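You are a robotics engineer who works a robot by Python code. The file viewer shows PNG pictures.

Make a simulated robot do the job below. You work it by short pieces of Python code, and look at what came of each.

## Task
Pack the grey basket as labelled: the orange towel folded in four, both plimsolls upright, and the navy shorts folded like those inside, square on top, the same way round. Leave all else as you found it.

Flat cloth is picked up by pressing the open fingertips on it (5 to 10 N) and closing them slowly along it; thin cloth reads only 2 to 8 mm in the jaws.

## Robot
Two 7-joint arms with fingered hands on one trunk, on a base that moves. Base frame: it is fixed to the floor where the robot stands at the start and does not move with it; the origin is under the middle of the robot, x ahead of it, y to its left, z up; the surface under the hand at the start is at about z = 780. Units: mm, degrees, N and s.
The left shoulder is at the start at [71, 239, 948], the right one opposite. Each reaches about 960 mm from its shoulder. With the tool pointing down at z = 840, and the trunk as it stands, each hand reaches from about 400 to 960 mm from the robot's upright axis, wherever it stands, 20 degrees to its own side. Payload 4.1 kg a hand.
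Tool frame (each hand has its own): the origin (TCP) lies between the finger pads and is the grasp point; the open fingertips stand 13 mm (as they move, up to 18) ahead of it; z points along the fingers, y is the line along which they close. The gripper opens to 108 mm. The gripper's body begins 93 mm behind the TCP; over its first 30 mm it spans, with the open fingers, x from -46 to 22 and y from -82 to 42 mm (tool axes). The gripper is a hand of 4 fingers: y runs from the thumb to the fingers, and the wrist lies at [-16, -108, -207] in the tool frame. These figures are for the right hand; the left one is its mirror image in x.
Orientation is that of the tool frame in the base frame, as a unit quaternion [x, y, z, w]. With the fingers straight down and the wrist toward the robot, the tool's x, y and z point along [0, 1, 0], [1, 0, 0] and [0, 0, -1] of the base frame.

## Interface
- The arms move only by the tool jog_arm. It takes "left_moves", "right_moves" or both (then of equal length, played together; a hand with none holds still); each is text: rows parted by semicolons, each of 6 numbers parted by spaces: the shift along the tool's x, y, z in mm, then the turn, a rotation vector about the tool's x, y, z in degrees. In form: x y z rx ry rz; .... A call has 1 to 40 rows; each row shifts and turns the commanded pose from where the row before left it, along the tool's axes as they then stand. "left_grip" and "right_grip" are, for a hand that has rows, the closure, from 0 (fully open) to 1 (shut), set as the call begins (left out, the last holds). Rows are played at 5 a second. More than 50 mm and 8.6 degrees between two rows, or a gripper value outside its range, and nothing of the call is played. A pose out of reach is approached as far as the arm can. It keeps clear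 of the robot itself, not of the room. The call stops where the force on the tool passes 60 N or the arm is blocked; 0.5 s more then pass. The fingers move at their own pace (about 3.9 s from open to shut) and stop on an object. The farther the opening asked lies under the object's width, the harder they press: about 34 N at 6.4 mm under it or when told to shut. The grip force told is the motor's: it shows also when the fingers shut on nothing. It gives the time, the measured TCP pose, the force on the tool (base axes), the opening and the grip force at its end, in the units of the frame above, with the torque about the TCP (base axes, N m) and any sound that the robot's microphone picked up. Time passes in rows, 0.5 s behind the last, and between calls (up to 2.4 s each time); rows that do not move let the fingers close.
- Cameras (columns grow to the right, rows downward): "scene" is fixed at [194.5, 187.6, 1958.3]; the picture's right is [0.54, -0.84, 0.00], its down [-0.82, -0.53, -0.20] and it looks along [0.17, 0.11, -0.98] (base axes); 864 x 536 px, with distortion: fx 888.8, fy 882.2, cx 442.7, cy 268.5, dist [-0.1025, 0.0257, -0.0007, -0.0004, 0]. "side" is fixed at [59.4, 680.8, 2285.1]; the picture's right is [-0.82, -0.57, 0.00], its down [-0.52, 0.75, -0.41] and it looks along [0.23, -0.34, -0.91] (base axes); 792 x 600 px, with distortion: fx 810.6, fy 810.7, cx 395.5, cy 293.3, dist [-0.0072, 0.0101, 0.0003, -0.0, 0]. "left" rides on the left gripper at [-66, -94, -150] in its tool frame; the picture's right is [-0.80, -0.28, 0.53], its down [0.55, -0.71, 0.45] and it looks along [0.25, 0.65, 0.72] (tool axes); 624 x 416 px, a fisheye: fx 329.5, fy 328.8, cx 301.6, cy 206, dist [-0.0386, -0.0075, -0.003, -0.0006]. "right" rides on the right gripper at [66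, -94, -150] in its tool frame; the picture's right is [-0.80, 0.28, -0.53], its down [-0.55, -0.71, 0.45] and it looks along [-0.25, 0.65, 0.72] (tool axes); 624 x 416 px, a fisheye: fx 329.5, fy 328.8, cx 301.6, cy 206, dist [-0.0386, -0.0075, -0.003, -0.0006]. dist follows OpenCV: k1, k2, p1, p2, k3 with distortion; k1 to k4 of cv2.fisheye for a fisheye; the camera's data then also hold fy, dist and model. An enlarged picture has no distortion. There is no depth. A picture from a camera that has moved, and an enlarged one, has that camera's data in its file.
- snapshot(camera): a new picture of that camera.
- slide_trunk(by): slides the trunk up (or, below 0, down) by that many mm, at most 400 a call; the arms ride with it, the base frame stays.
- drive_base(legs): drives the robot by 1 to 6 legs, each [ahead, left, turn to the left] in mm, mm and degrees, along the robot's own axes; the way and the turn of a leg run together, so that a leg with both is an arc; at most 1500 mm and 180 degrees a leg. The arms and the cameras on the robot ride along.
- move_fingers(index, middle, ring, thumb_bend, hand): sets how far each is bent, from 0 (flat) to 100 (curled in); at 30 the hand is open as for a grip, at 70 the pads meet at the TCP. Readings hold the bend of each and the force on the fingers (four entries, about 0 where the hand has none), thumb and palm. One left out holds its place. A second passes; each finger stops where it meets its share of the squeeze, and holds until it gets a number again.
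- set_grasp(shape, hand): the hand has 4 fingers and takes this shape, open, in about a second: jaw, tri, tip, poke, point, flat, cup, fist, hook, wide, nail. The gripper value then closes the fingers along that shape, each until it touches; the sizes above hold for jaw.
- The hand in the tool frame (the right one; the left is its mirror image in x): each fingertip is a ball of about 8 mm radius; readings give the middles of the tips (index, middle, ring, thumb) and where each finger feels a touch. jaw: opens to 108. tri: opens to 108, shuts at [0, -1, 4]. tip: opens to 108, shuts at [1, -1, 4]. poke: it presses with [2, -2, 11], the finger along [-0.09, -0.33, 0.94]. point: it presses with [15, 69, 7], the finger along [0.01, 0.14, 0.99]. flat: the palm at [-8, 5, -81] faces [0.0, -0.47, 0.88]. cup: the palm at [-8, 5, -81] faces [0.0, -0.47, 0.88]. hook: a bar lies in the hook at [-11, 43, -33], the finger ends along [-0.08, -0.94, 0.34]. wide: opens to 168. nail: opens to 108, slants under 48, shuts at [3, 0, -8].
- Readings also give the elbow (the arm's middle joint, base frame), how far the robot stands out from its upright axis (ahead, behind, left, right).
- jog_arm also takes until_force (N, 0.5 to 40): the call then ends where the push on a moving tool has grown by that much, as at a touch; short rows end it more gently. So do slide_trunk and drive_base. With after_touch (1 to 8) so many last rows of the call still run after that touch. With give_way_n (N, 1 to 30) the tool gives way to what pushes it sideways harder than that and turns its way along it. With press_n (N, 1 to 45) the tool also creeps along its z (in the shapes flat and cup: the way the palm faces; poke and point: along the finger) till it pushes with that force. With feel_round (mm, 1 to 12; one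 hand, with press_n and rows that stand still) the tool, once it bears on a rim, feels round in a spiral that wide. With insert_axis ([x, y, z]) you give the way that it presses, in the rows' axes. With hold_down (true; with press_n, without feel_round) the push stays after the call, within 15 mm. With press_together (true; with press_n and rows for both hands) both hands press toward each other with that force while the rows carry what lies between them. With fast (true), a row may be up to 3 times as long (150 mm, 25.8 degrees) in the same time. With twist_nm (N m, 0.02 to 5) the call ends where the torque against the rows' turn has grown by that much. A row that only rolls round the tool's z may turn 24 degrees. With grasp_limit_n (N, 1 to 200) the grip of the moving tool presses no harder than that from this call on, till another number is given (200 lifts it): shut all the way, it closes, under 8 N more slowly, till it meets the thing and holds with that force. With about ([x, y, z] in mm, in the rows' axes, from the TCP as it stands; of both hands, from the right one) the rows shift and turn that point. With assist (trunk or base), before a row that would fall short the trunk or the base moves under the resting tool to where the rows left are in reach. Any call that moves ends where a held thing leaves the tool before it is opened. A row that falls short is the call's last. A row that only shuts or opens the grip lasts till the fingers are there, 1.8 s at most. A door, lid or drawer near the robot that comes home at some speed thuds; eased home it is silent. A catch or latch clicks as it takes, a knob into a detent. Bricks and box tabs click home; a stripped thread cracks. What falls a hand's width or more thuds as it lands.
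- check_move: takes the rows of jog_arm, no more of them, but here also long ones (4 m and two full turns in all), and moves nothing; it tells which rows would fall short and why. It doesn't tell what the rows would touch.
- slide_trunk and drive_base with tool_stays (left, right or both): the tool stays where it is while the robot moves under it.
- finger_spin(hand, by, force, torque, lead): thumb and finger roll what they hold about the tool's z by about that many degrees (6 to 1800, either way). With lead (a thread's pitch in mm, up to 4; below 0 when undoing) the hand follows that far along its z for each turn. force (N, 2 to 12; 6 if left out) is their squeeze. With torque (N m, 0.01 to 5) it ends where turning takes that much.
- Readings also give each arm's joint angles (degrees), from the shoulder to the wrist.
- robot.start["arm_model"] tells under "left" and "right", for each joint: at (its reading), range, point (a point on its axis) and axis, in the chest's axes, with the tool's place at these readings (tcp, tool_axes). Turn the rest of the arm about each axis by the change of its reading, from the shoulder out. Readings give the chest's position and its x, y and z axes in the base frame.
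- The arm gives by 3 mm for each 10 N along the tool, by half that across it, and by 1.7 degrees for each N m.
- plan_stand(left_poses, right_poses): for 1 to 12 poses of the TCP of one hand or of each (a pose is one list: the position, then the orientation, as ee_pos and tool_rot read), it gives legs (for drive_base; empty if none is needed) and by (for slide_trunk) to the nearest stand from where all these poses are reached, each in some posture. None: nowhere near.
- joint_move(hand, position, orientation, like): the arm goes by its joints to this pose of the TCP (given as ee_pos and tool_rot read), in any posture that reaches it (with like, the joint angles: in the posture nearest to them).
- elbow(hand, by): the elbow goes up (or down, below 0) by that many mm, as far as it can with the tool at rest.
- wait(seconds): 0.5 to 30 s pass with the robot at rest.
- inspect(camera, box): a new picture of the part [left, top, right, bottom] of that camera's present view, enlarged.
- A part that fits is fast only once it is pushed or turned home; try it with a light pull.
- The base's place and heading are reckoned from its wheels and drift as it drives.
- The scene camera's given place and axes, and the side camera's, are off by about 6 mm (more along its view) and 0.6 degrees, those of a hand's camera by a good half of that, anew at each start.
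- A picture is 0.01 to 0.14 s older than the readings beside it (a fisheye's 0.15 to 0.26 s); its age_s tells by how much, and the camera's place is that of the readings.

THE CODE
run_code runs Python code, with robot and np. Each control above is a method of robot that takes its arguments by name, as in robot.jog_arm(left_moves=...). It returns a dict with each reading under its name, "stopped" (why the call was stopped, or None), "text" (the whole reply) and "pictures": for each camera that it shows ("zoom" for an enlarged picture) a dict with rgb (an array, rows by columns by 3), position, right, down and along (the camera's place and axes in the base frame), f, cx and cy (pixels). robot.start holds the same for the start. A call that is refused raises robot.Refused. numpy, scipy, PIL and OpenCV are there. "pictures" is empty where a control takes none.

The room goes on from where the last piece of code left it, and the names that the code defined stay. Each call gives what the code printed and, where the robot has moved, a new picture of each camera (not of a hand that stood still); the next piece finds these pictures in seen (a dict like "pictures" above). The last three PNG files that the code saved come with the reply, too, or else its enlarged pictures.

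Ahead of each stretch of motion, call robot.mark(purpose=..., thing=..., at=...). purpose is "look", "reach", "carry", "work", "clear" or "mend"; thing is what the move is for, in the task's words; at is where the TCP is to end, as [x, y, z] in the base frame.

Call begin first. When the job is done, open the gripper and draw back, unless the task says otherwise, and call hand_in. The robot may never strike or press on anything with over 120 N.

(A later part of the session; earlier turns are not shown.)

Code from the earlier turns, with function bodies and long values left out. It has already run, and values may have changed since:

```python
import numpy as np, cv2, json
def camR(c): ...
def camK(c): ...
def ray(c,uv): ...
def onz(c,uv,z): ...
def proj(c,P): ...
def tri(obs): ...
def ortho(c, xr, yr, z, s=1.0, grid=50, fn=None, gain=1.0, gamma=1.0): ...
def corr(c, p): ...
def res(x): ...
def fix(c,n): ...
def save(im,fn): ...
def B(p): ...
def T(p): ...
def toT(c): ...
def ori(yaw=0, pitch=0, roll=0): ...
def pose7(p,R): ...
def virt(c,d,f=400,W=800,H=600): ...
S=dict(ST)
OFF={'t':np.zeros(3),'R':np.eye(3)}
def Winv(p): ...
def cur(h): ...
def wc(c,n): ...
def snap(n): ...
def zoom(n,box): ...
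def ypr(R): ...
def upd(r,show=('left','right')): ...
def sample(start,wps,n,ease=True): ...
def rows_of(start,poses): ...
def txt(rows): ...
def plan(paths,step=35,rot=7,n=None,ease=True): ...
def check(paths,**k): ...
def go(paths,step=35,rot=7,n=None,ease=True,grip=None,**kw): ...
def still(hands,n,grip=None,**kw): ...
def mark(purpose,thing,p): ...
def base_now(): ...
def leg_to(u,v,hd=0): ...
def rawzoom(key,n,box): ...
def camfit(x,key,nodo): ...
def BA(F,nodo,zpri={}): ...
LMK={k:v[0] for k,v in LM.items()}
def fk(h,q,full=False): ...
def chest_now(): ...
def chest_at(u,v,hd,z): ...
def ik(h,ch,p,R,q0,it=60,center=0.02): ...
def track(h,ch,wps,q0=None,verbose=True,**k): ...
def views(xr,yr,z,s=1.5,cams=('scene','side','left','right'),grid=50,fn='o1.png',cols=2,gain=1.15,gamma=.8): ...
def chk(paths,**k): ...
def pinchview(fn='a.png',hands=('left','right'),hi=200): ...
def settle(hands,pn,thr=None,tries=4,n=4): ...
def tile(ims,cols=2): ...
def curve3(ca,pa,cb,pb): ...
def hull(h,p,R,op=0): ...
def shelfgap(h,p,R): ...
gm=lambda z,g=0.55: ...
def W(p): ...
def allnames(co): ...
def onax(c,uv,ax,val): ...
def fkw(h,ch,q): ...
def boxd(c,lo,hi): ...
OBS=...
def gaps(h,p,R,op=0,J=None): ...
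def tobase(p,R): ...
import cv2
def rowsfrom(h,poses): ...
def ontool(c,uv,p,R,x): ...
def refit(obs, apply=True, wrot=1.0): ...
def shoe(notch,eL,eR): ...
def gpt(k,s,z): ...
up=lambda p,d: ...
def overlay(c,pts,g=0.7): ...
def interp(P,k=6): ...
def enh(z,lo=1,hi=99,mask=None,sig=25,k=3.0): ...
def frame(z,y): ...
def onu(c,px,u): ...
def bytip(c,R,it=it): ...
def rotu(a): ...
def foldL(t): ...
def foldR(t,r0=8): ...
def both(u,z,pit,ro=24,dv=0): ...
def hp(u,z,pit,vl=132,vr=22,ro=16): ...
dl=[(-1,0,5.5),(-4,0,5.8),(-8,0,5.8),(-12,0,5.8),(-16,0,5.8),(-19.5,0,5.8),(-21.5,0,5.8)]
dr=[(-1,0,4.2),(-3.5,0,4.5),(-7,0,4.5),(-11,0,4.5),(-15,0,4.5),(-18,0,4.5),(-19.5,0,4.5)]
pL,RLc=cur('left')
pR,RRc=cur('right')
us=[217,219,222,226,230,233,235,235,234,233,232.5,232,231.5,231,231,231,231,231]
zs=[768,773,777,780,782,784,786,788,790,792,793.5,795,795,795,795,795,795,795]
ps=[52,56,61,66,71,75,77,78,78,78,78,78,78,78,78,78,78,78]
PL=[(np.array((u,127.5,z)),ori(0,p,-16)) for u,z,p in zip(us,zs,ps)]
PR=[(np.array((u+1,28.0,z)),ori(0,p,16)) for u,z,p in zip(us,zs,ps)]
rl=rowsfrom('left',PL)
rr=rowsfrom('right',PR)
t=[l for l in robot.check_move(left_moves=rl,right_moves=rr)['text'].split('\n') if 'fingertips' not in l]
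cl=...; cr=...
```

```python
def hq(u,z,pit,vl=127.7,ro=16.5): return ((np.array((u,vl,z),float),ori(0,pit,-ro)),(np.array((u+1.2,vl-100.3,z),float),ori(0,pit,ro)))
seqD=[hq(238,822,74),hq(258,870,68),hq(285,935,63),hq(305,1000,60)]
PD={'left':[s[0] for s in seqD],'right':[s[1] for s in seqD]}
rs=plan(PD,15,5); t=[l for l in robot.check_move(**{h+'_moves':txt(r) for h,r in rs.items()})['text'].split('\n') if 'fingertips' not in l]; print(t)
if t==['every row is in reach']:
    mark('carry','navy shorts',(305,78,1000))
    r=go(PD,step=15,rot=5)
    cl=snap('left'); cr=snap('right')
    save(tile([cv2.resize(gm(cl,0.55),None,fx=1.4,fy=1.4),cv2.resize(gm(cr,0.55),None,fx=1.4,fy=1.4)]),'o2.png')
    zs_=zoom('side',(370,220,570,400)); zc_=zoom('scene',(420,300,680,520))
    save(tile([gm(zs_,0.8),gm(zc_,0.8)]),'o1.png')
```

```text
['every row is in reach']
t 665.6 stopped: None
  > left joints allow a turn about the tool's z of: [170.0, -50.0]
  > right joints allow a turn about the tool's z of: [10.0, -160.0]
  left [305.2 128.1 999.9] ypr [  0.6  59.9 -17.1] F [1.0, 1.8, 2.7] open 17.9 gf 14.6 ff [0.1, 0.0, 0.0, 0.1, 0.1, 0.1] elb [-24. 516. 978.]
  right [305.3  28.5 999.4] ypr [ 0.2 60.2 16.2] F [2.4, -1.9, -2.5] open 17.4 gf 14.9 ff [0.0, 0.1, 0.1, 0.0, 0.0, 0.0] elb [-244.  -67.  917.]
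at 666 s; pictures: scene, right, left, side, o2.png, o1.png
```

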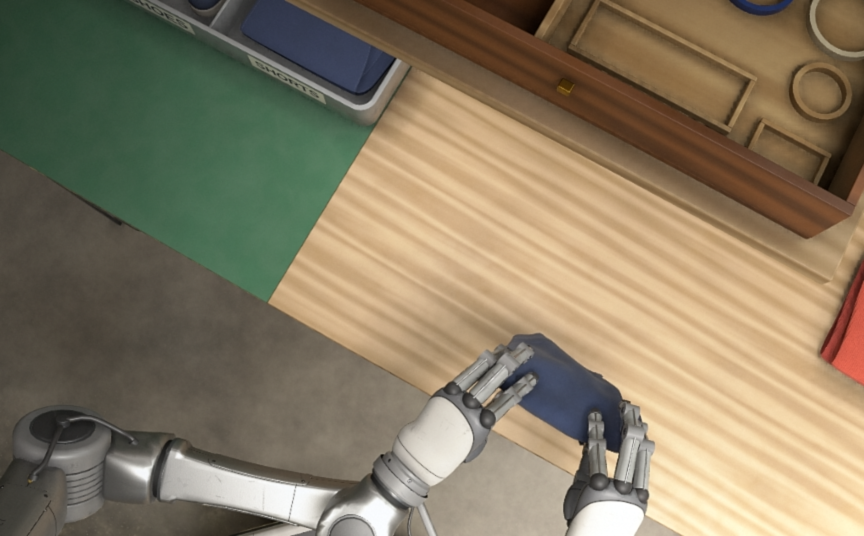

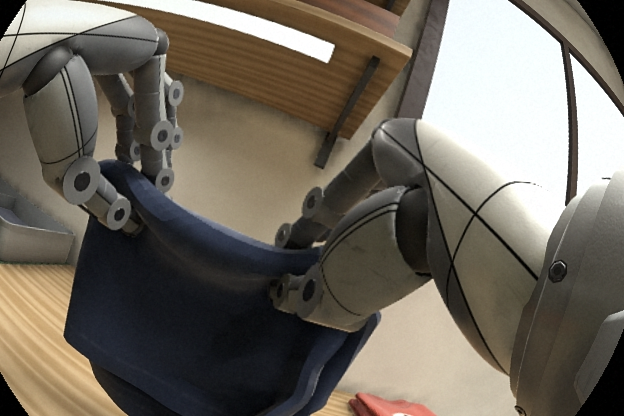

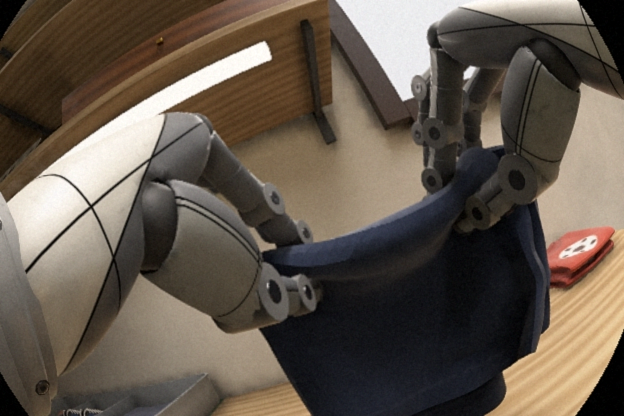

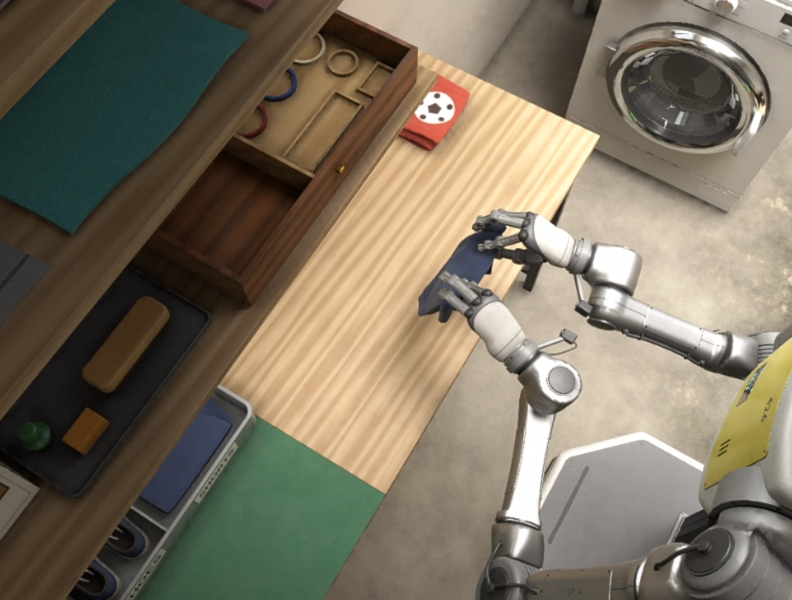

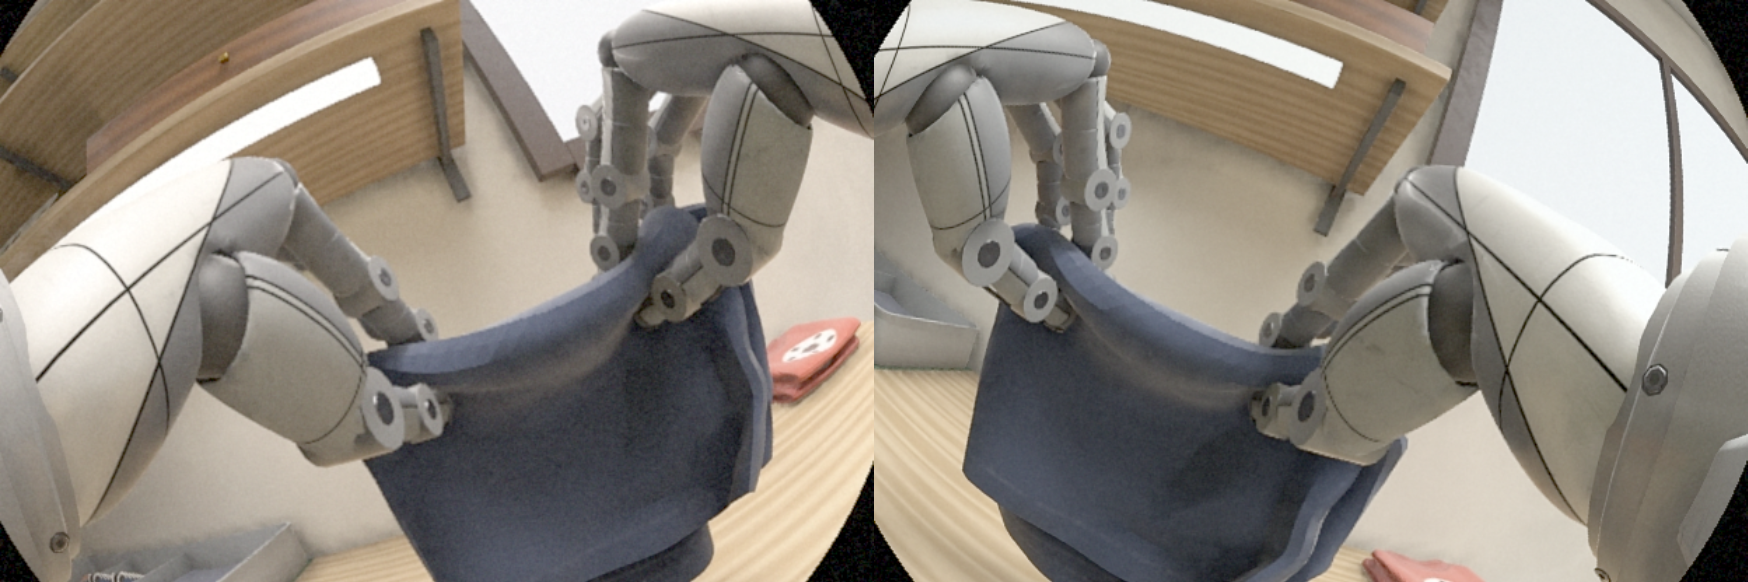

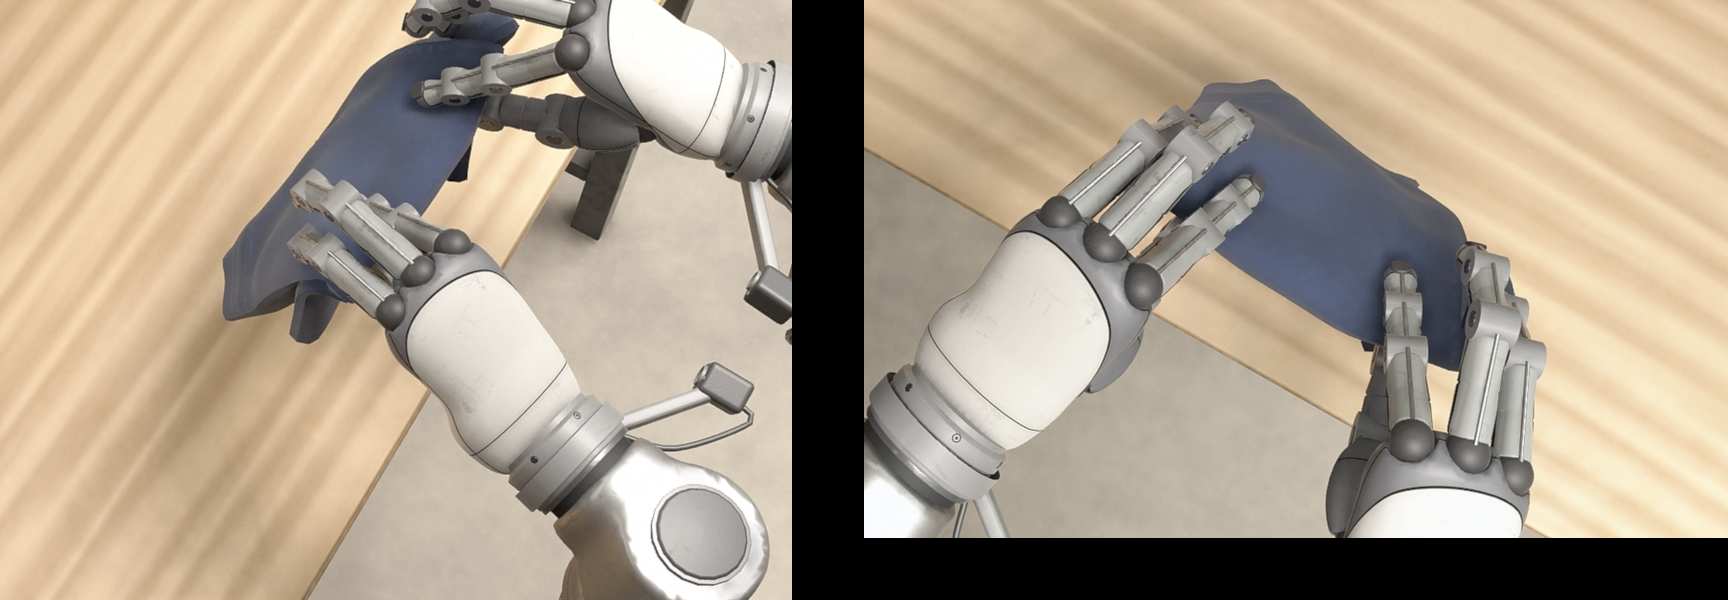

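```python
print(LMK); print(OBS)
print('waist left corner',tri([(zs_,(229,319)),(zc_,(342,88))]))
print('hem left corner',tri([(zs_,(303,341)),(cr,(64.5,338))]))
print('hem right corner',tri([(cl,(537,351)),(cr,(297,384))]))
print('waist far',tri([(zs_,(224,262)),(zc_,(404,80))]))
print(base_now())
def hb(u,z,pit,vl=660,ro=16.5): return hq(u,z,pit,vl,ro)
seqE=[hb(406,1000,60),hb(500,1030,60),hb(620,1025,60),hb(690,990,58),hb(668,935,55),hb(640,900,48),hb(612,868,36),hb(596,850,24)]
ch=chest_now()
for bu in(-180,):
    ch2=(np.array((bu,705,ch[0][2])),ch[1])
    for i,h in enumerate(('left','right')):
        print(h); _=track(h,ch2,[s[i] for s in seqE]); print([shelfgap(h,*s[i]) for s in seqE])
```

```text
{'A': array([406.9, 159.4, 793.6]), 'B': array([454.6, 288.6, 792.3]), 'D': array([249.2, 459.7, 780.9]), 'E': array([793. , 463.6, 783.2]), 'J': array([619.8, 220.2, 802.8]), 'K': array([588.4, 209. , 837.8]), 'L': array([545. , 272.3, 831.7]), 'H': array([ 300.4,  471.8, 1096.2]), 'e1': array([414.1, -49.6, 823.4]), 'e2': array([ 456. , -185.1,  827.2]), 'div': array([533.9, 716.2, 842.8]), 'knob': array([ 460. ,  217.2, 1377.2]), 'TFL': array([517.9, 900.9, 789.5]), 'TFR': array([521. , 522.6, 787.3]), 'sTL': array([524.3, 650.9, 839.7]), 'sBL': array([523.6, 651.2, 805.2]), 'sTR': array([524.4, 530.7, 840. ]), 'sBR': array([524.1, 530.3, 805.4]), 'hTL': array([523.6, 865.7, 841.3]), 'hBL': array([524.2, 865.7, 805.3]), 'hTR': array([523.8, 746. , 841.4]), 'hBR': array([522.9, 747.3, 805.9]), 'tTL': array([ 523.1, 1037.3,  842.4]), 'tBL': array([ 522.9, 1036.8,  807.6]), 'tTR': array([524.2, 917.2, 839. ]), 'tBR': array([522.3, 918.7, 807. ]), 'fFR': array([701. , 919.2, 789.3]), 'fNR': array([667.5, 917.7, 788.2]), 'd1': array([773.6, 897.1, 844.7])}
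{'table': ((248, -520, 750), (791, 1088, 781)), 'basket': ((521, 461, 781), (790, 1075, 858)), 'shelf': ((448, -25, 1303), (791, 1300, 1500)), 'wall': ((791, -2000, 0), (900, 3000, 3000))}
waist left corner (array([360. , 153. , 860.8]), [0.4, 0.4])
hem left corner (array([311.8, 153.6, 885. ]), [2.1, 2.1])
hem right corner (array([228.3,  34.1, 946.3]), [22.0, 22.0])
waist far (array([378.5, 127.2, 869.3]), [0.1, 0.1])
(np.float64(-280.7464794800205), np.float64(173.68175353083475), np.float64(0.11997303404977466))
left
    [ 406.  660. 1000.] q [ 25.  22. -66.  99. -69. -58. 105.] err 0.0 mg 45 elb [  71. 1045.  976.]
    [ 500.  660. 1030.] q [ 33.  20. -60.  90. -63. -51. 107.] err 0.0 mg 43 elb [ 123. 1027. 1004.]
    [ 620.  660. 1025.] q [ 44.  16. -56.  65. -69. -39. 124.] err 0.0 mg 39 elb [ 182.  986. 1047.]
    [690. 660. 990.] q [ 54.  11. -60.  38. -81. -34. 150.] err 0.0 mg 22 elb [ 220.  936. 1090.]
    [668. 660. 935.] q [ 51.  10. -62.  36. -82. -35. 153.] err 0.0 mg 19 elb [ 206.  932. 1071.]
    [640. 660. 900.] q [ 45.  10. -57.  43. -76. -31. 140.] err 0.0 mg 32 elb [ 183.  942. 1044.]
    [612. 660. 868.] q [ 39.   8. -51.  52. -51. -28. 110.] err 0.0 mg 31 elb [ 154.  940. 1016.]
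    [596. 660. 850.] q [ 41.  10. -55.  59. -20. -35.  89.] err 0.0 mg 33 elb [ 162.  948. 1023.]
[(240, 5), (190, 5), (195, 5), (228, 5), (280, 5), (292, 10), (282, 10), (259, 10)]
right
    [ 407.2  559.7 1000. ] q [ -8.   2. -18. 116. -13. -11.  20.] err 0.0 mg 25 elb [-139.  461.  916.]
    [ 501.2  559.7 1030. ] q [  7.   3. -14. 106. -11. -15.  23.] err 0.0 mg 26 elb [-37. 456. 922.]
    [ 621.2  559.7 1025. ] q [23.  2. -8. 83. -8. -7. 22.] err 0.0 mg 25 elb [ 70. 466. 959.]
    [691.2 559.7 990. ] q [34.  2. -5. 62. -4.  2. 19.] err 0.0 mg 25 elb [132. 478. 998.]
    [669.2 559.7 935. ] q [31.  1. -5. 60. -3.  4. 18.] err 0.0 mg 24 elb [112. 480. 984.]
    [641.2 559.7 900. ] q [26.  2. -8. 65. -4. -4. 22.] err 0.0 mg 25 elb [ 88. 472. 969.]
    [613.2 559.7 868. ] q [ 24.   5. -14.  71.  -2. -18.  28.] err 0.0 mg 28 elb [ 76. 449. 962.]
    [597.2 559.7 850. ] q [ 26.  10. -19.  75.   5. -33.  32.] err 0.0 mg 33 elb [ 87. 424. 970.]
[(240, 5), (190, 5), (195, 5), (228, 5), (280, 5), (292, 10), (281, 10), (259, 10)]
at 666 s; pictures: none, as the robot has not moved
```

```python
zl=zoom('left',(370,170,610,415)); zr=zoom('right',(190,260,420,415))
save(tile([gm(zl,0.5),gm(zr,0.5)]),'o2.png'); print(zl['rgb'].shape,zr['rgb'].shape)
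```

```text
(624, 624, 3) (624, 624, 3)
at 666 s; pictures: o2.png
```

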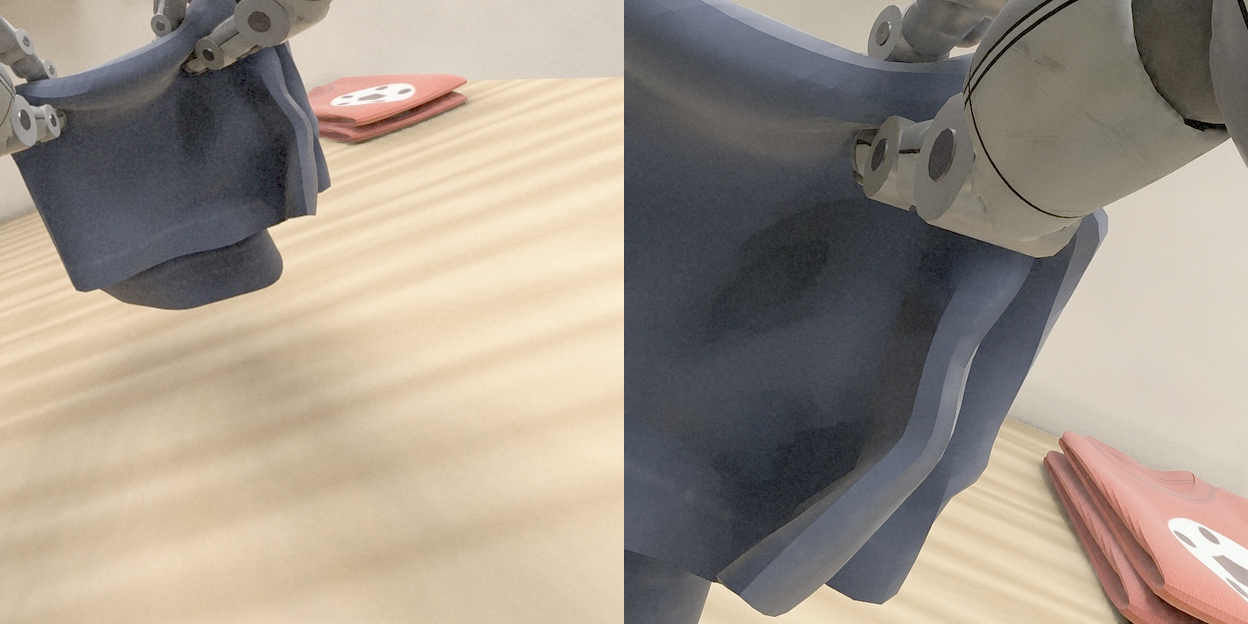

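```python
print('outer hem right corner',tri([(zl,(316,213)),(zr,(780-624,614))]))
print('outer hem right corner b',tri([(zl,(285,220)),(zr,(718-624,580))]))
print('inner hem right corner',tri([(zl,(330,187)),(zr,(884-624,603))]))
print('hem left',tri([(zl,(78,290)),(cr,(64.5,338))]))
print('waist right',onu(zl,(281,270),345),onu(zl,(175,309),345))
print(cur('left')[0],cur('right')[0])
```

```text
outer hem right corner (array([297.6,  12.2, 886.3]), [0.1, 0.1])
outer hem right corner b (array([299.9,  27.9, 886.8]), [0.3, 0.3])
inner hem right corner (array([323. , -17.1, 880.9]), [0.3, 0.3])
hem left (array([312.6, 156.1, 883.7]), [0.6, 0.6])
waist right [345.   26.2 831.3] [345.  104.4 832.1]
[305.2 128.1 999.9] [305.3  28.5 999.4]
at 666 s; pictures: none, as the robot has not moved
```

```python
seqE=[hb(426,1000,60),hb(510,1030,60),hb(620,1025,60),hb(700,975,60),hb(695,930,59),hb(670,924,57),hb(645,912,53),hb(622,893,46),hb(605,872,36),hb(596,850,26)]
for bu,bv in((-160,640),(-160,705)):
    ch2=(np.array((bu,bv,ch[0][2])),ch[1]); print(bu,bv)
    for i,h in enumerate(('left','right')):
        P=[s[i] for s in seqE]; P[0]=(P[0][0]+np.array((0,bv-705,0)),P[0][1])
        o=track(h,ch2,P,verbose=False); print(h,[(int(x[0][3]),int(x[0][5]),int(x[3])) for x in o])
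```

```text
-160 640
left [(99, -58, 44), (96, -48, 47), (74, -37, 47), (44, -34, 16), (36, -37, 7), (45, -36, 17), (53, -33, 27), (60, -28, 40), (66, -29, 40), (69, -35, 42)]
right [(116, -10, 24), (105, -14, 16), (84, -7, 15), (57, 7, 15), (50, 13, 15), (58, 7, 14), (65, 1, 14), (71, -8, 15), (74, -21, 19), (75, -32, 23)]
-160 705
left [(99, -58, 44), (91, -51, 43), (69, -41, 39), (37, -37, 18), (27, -39, 8), (38, -38, 19), (47, -36, 30), (54, -32, 33), (60, -32, 32), (63, -36, 33)]
right [(116, -10, 24), (108, -14, 25), (87, -8, 25), (60, 6, 24), (54, 12, 23), (62, 6, 23), (68, 0, 23), (74, -8, 25), (78, -21, 28), (78, -31, 32)]
at 666 s; pictures: none, as the robot has not moved
```

```python
mark('carry','navy shorts',(436,570,1000))
lg=leg_to(-150,665,0); print(lg)
r=upd(robot.drive_base(legs=[lg])); print(base_now())
cl=snap('left'); cr=snap('right')
pts=[LMK[k] for k in('sTL','sBL','sTR','sBR','hTR','hBR','hTL','hBL','E','D')]+[(775,716.5,844)]
save(tile([cv2.resize(overlay(cl,pts,0.6),None,fx=1.4,fy=1.4),cv2.resize(overlay(cr,pts,0.6),None,fx=1.4,fy=1.4)]),'o2.png')
```

```text
[131.3, 491.2, -0.12]
t 669.7 stopped: None
  left [437.6 613.8 999.9] ypr [  0.   59.9 -16.7] F [1.0, 1.4, 1.3] open 17.9 gf 14.4 ff [0.0, 0.0, 0.0, 0.1, 0.1, 0.0] elb [ 111. 1005.  978.]
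  right [438.1 514.6 999.5] ypr [ 0.4 60.1 15.9] F [1.6, -0.9, -2.0] open 17.4 gf 15.5 ff [0.0, 0.0, 0.1, 0.1, 0.0, 0.1] elb [-111.  419.  917.]
(np.float64(-148.9110197044712), np.float64(664.1274503676707), np.float64(-0.38002696595022534))
at 670 s; pictures: scene, right, left, side, o2.png
```

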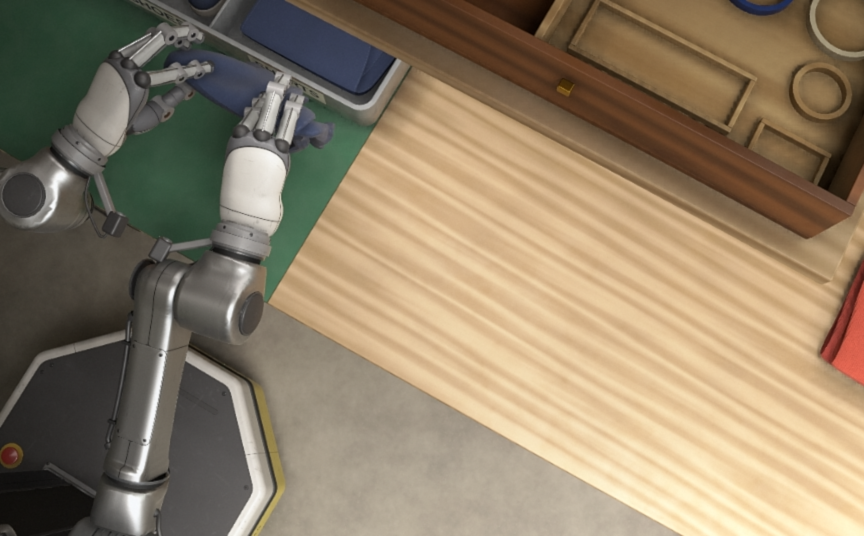

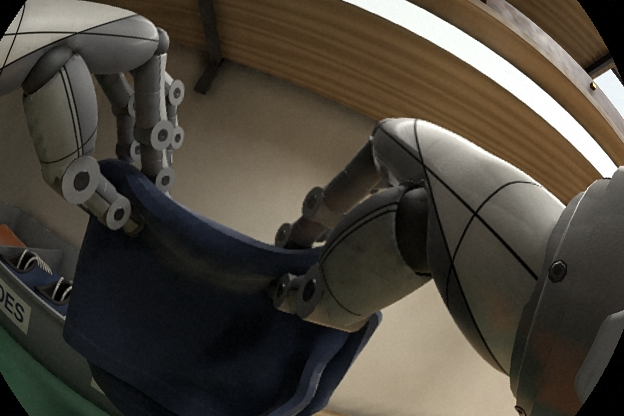

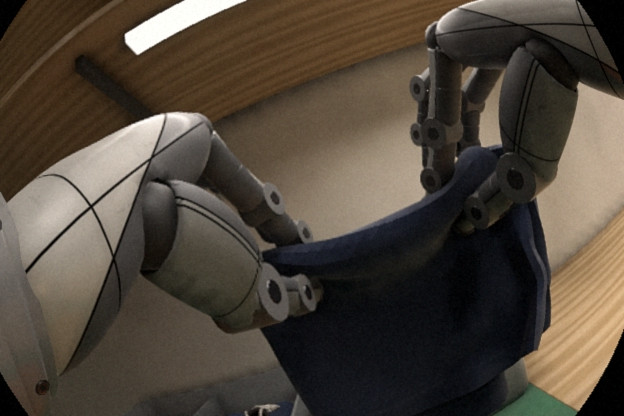

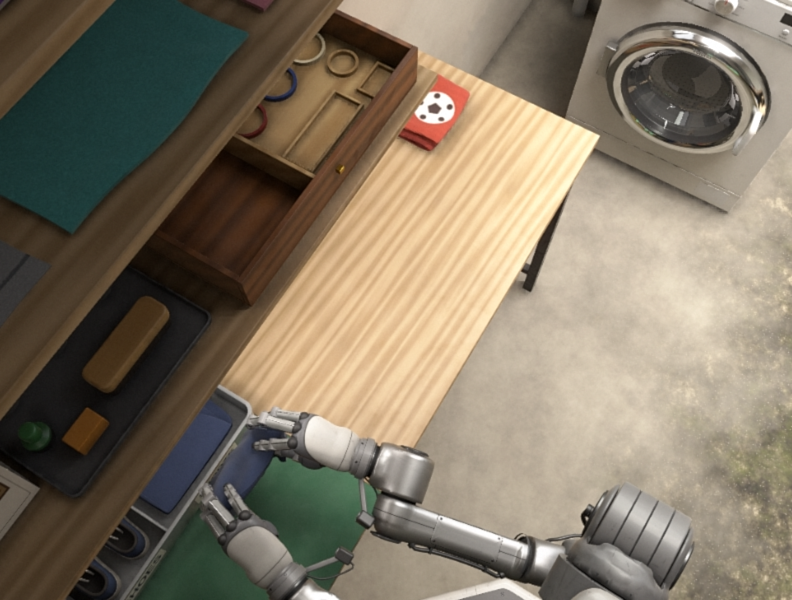

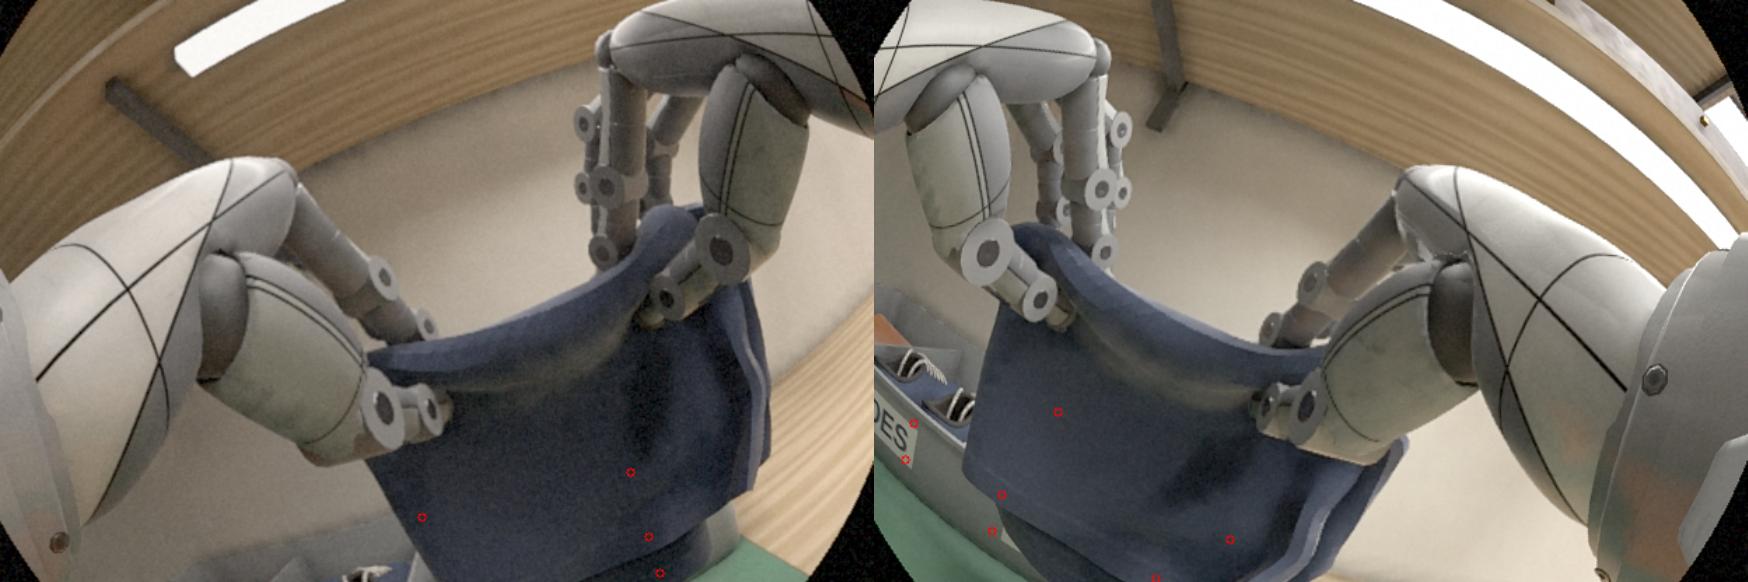

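```python
zs2=zoom('side',(180,380,400,590)); zc2=zoom('scene',(60,0,340,220))
save(tile([gm(zs2,0.7),gm(zc2,0.7)]),'o1.png'); print(zs2['rgb'].shape,zc2['rgb'].shape)
zr=zoom('right',(0,270,120,400)); zl=zoom('left',(450,320,600,415))
save(tile([overlay(zl,pts,0.5),overlay(zr,pts,0.5)]),'o2.png')
```

```text
(600, 792, 3) (538, 864, 3)
at 670 s; pictures: o1.png, o2.png
```

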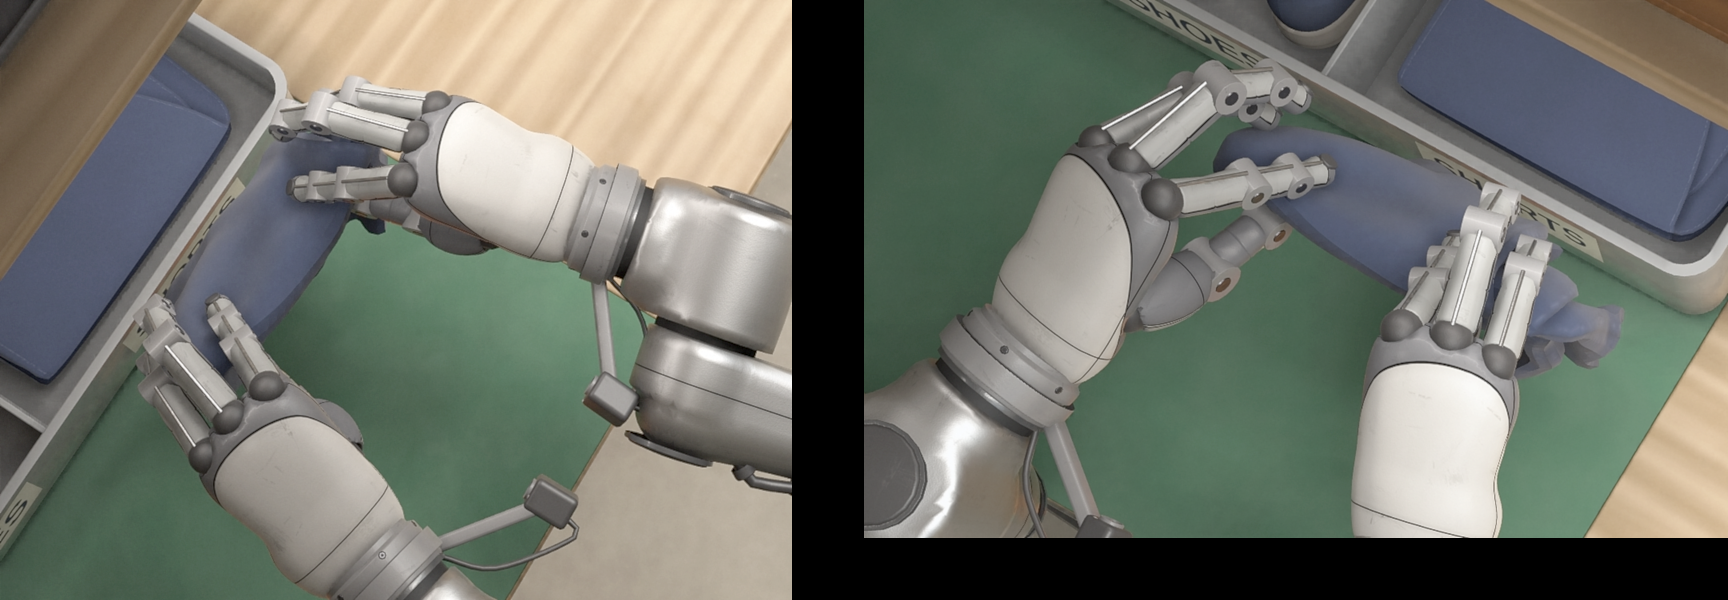

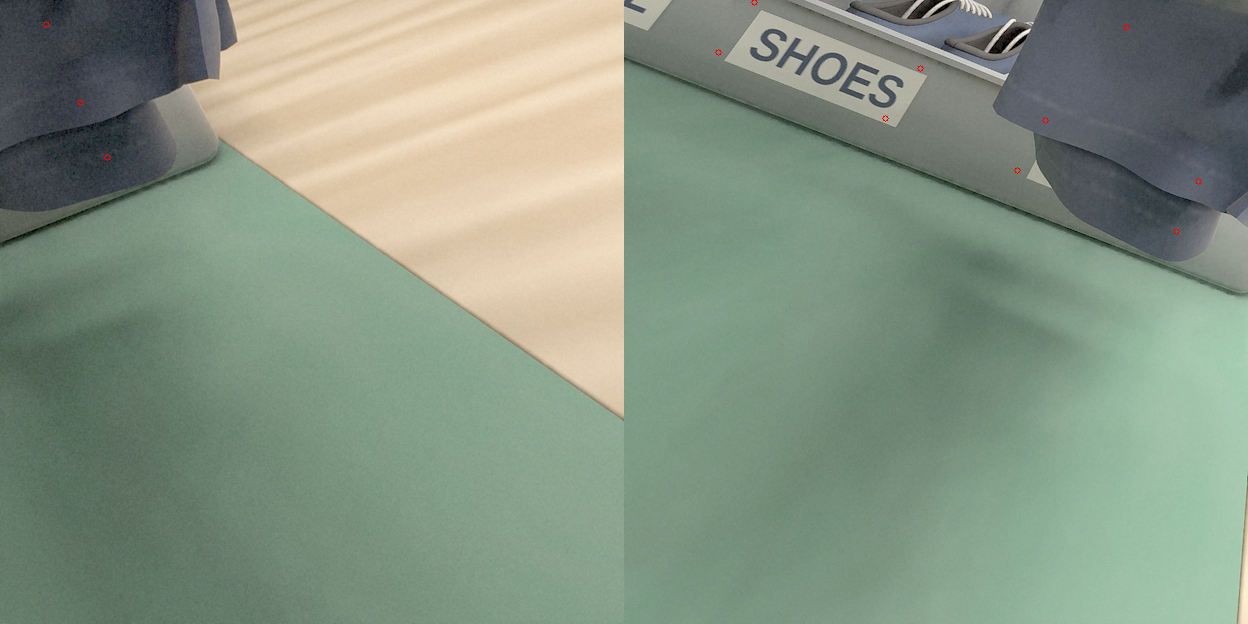

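```python
obs=[(zr,(760-624,11),LMK['hTL']),(zr,(725-624,59),LMK['hBL']),(zr,(927-624,75),LMK['hTR']),(zr,(896-624,127),LMK['hBR']),(zr,(1027-624,179),LMK['sBL'])]
x=refit(obs,apply=False,wrot=0.5)
# knuckle balls before / after, fixed cameras
bef={'Li':((455,243),(1143-864,288)),'Lm':((417,268),(1101-864,242)),'Lr':((390,310),(1058-864,210)),'Ri':((572,52),(1409-864,441))}
aft={'Li':((264,386),(1163-864,197)),'Lm':((229,416),(1125-864,159)),'Ri':((402,181),(1398-864,325))}
for k in aft:
    a=tri([(zs_,bef[k][0]),(zc_,bef[k][1])]); b=tri([(zs2,aft[k][0]),(zc2,aft[k][1])]); print(k,a,b,b[0]-a[0])
print('odometry',cur('left')[0]-np.array((305.2,128.1,999.9)),cur('right')[0]-np.array((305.3,28.5,999.4)))
print('model left-near corner',tri([(zs2,(47,383)),(zc2,(1402-864,88))]))
print('model right-near corner',tri([(zs2,(228,131)),(zc2,(1678-864,233))]))
print('mat edge',onz(zl,(220,140),781),onz(zl,(623,420),781))
```

```text
fit [ 4.1 12.1 -0. ] [ 0.5 -0.9 -0.3  0.5  0.8  0.3 -1.1 -0.2  0.4  0.1 -0. ]
Li (array([ 245. ,  140.7, 1077.6]), [0.5, 0.5]) (array([ 378.9,  634.9, 1075.8]), [0.6, 0.6]) [133.9 494.2  -1.8]
Lm (array([ 253. ,  165. , 1084.9]), [1.0, 1.0]) (array([ 384.2,  656.3, 1081.8]), [0.4, 0.4]) [131.2 491.3  -3.1]
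Ri (array([ 244.9,   17.3, 1077.2]), [0.7, 0.7]) (array([ 378.8,  511.2, 1076.6]), [0.1, 0.1]) [133.9 493.9  -0.6]
odometry [132.4 485.7   0. ] [132.8 486.1   0.1]
model left-near corner (array([562.2, 694.5, 796.1]), [0.5, 0.5])
model right-near corner (array([562.3, 504.6, 796.4]), [1.7, 1.7])
mat edge [538.3 455.2 781. ] [405.4 455.2 781. ]
at 670 s; pictures: none, as the robot has not moved
```

```python
OFF['t']=OFF['t']+np.array((2.5,8.5,0)); print(cur('left')[0],cur('right')[0])
a1=zoom('side',(125,470,200,530)); a2=zoom('side',(185,385,260,445))
b1=zoom('scene',(215,0,300,55)); b2=zoom('scene',(320,45,405,100))
save(tile([gm(a1,0.55),gm(b1,0.55),gm(a2,0.55),gm(b2,0.55)]),'o1.png'); print(a1['rgb'].shape,b1['rgb'].shape)
```

```text
[440.1 622.3 999.9] [440.6 523.1 999.5]
(600, 792, 3) (538, 864, 3)
at 670 s; pictures: o1.png
```

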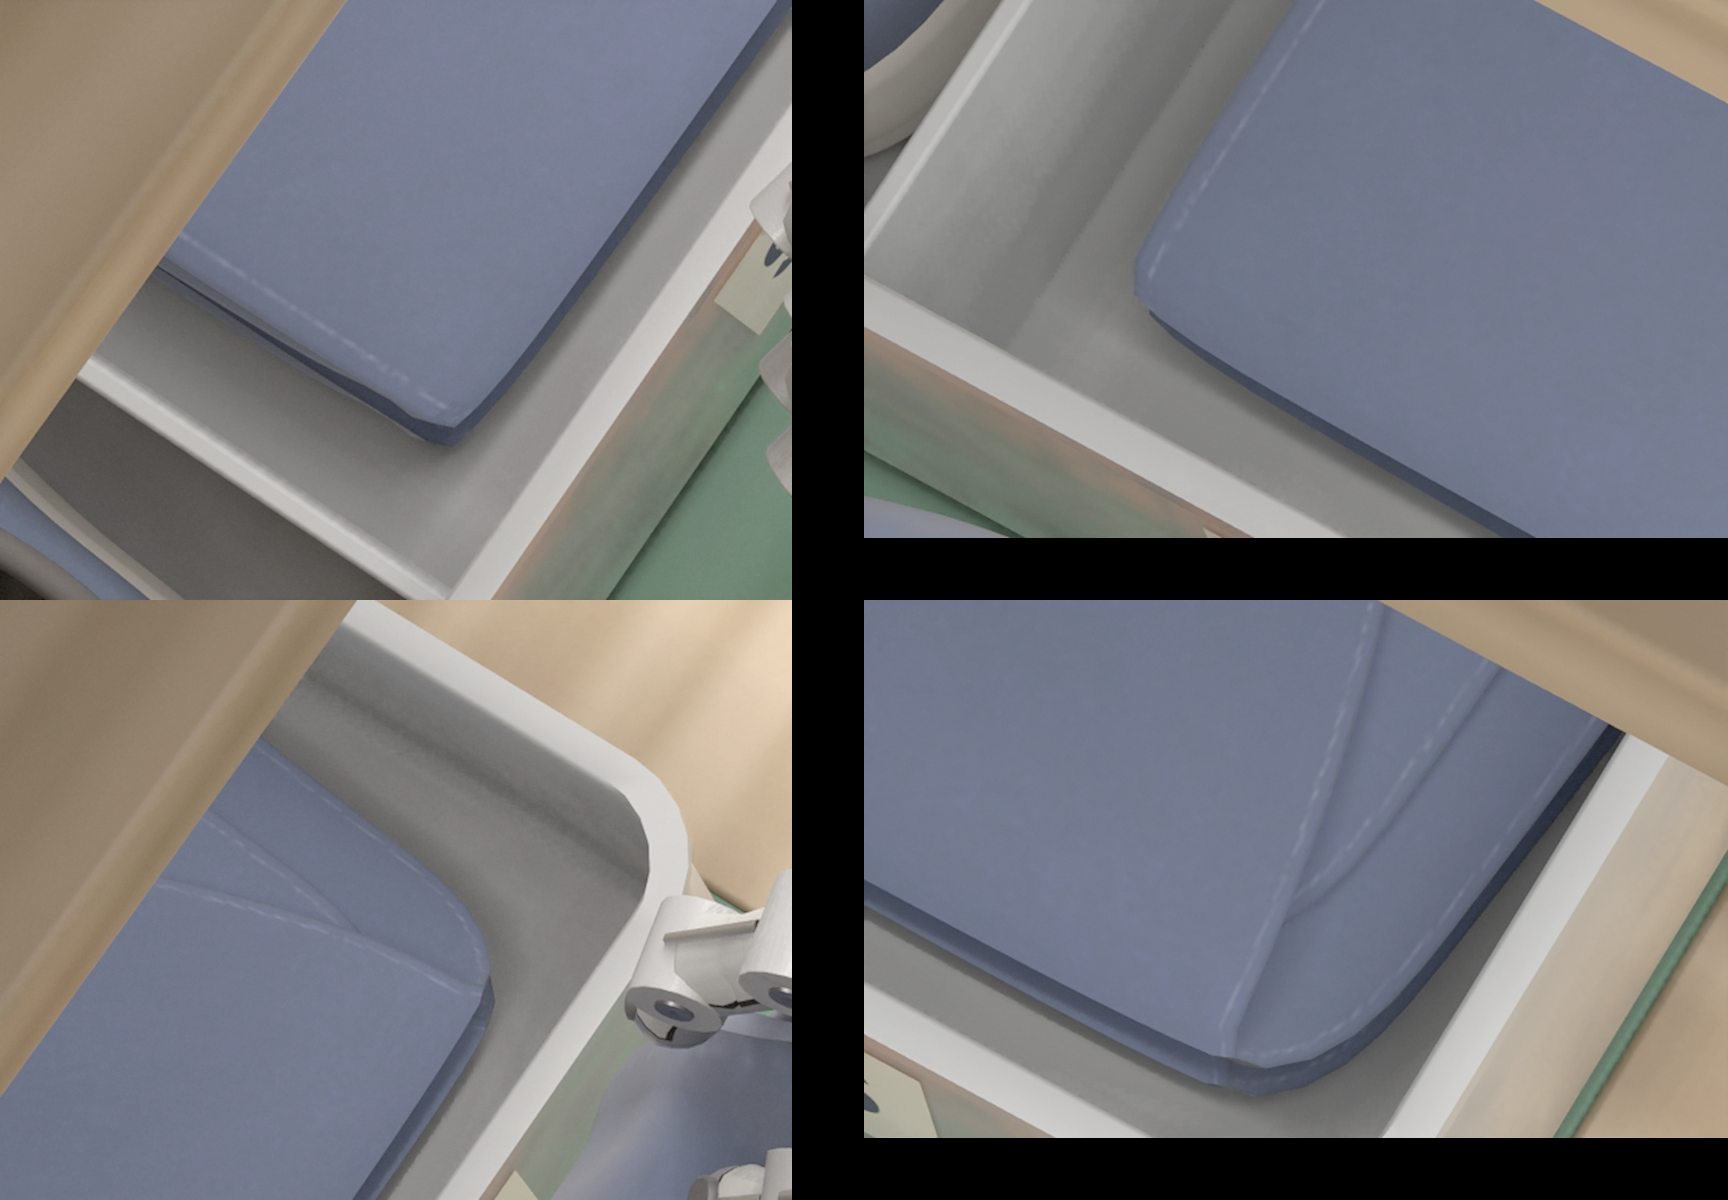

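```python
print('seam crossing',tri([(a2,(358,332)),(b2,(1298-864,300))]))
print('flap edge at crease',tri([(a2,(478,391)),(b2,(1226-864,456))]))
print('left stitch end',tri([(a1,(452,411)),(b1,(1152-864,275))]))
print('label TR',tri([(a2,(515,572)),(b2,(920-864,482))]),LMK['sTR'])
print('label TL',tri([(a1,(714,300)),(b1,(1203-864,530))]),LMK['sTL'])
for z in (805,812,818):
    print(z,'corner',onz(a1,(440,427),z),onz(b1,(1136-864,290),z),'crease',onz(a1,(620,215),z),onz(b1,(1400-864,452),z),onz(a2,(420,480),z),onz(b2,(1050-864,372),z),'left edge',onz(a1,(260,318),z),onz(b1,(1230-864,100),z),'right',onz(a2,(400,246),z),onz(b2,(1520-864,250),z))
```

```text
seam crossing (array([583.5, 506.8, 812.8]), [0.3, 0.3])
flap edge at crease (array([558.3, 504.2, 811.3]), [0.3, 0.3])
left stitch end (array([561. , 690.2, 814. ]), [1.0, 1.0])
label TR (array([524.5, 531.1, 840. ]), [0.2, 0.2]) [524.4 530.7 840. ]
label TL (array([523.8, 650.9, 840.9]), [0.1, 0.1]) [524.3 650.9 839.7]
805 corner [562.9 693.6 805. ] [561.6 695.2 805. ] crease [558.2 647.  805. ] [559.  647.3 805. ] [559.9 522.7 805. ] [558.4 534.6 805. ] left edge [602.3 695.1 805. ] [594.7 699.2 805. ] right [589.5 488.4 805. ] [608.3 485.  805. ]
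812 corner [560.7 693.5 812. ] [559.5 692.  812. ] crease [556.  647.1 812. ] [556.9 644.4 812. ] [557.7 523.4 812. ] [556.3 532.4 812. ] left edge [599.9 695.1 812. ] [592.3 696.  812. ] right [587.2 489.3 812. ] [605.9 483.1 812. ]
818 corner [558.8 693.4 818. ] [557.6 689.3 818. ] crease [554.1 647.3 818. ] [555.  641.9 818. ] [555.8 524.  818. ] [554.4 530.5 818. ] left edge [597.9 695.  818. ] [590.3 693.3 818. ] right [585.2 490.1 818. ] [603.8 481.5 818. ]
at 670 s; pictures: none, as the robot has not moved
```

```python
def hb(u,z,pit,vl=656.5,ro=16.5): return ((np.array((u,vl,z),float),ori(0,pit,-ro)),(np.array((u+0.5,vl-99.5,z),float),ori(0,pit,ro)))
seqE=[hb(470,1026,60,632),hb(560,1036,60,650),hb(650,1022,60),hb(690,985,60),hb(694,946,60)]
PE={'left':[s[0] for s in seqE],'right':[s[1] for s in seqE]}
seqF=[hb(690,924,60),hb(668,918,58),hb(645,907,54),hb(623,890,47),hb(607,869,37),hb(597,848,26)]
chk({'left':[s[0] for s in seqE+seqF],'right':[s[1] for s in seqE+seqF]},step=25,rot=6)
rs=plan(PE,18,5); t=[l for l in robot.check_move(**{h+'_moves':txt(r) for h,r in rs.items()})['text'].split('\n') if 'fingertips' not in l]; print(t)
if t==['every row is in reach']:
    mark('carry','navy shorts',(597,607,848))
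    r=go(PE,step=18,rot=5)
    cl=snap('left'); cr=snap('right')
    save(tile([cv2.resize(gm(cl,0.5),None,fx=1.4,fy=1.4),cv2.resize(gm(cr,0.5),None,fx=1.4,fy=1.4)]),'o2.png')
    zl=zoom('left',(240,220,560,415)); zr=zoom('right',(40,230,380,415))
    save(tile([gm(zl,0.45),gm(zr,0.45)]),'o1.png')
```

```text
29 rows: ['every row is in reach']
['every row is in reach']
t 675.1 stopped: None
  > left joints allow a turn about the tool's z of: [130.0, -60.0]
  > right joints allow a turn about the tool's z of: [10.0, -320.0]
  left [694.8 656.2 946.2] ypr [  0.   60.  -16.8] F [2.0, 2.6, 3.5] open 17.9 gf 15.1 ff [0.1, 0.1, 0.0, 0.1, 0.0, 0.0] elb [ 239.  942. 1066.]
  right [695.3 557.5 945.8] ypr [-0.4 59.9 16.8] F [0.4, -2.8, -1.8] open 17.4 gf 15.0 ff [0.1, 0.1, 0.0, 0.1, 0.1, 0.0] elb [132. 472. 977.]
at 676 s; pictures: scene, right, left, side, o2.png, o1.png
```

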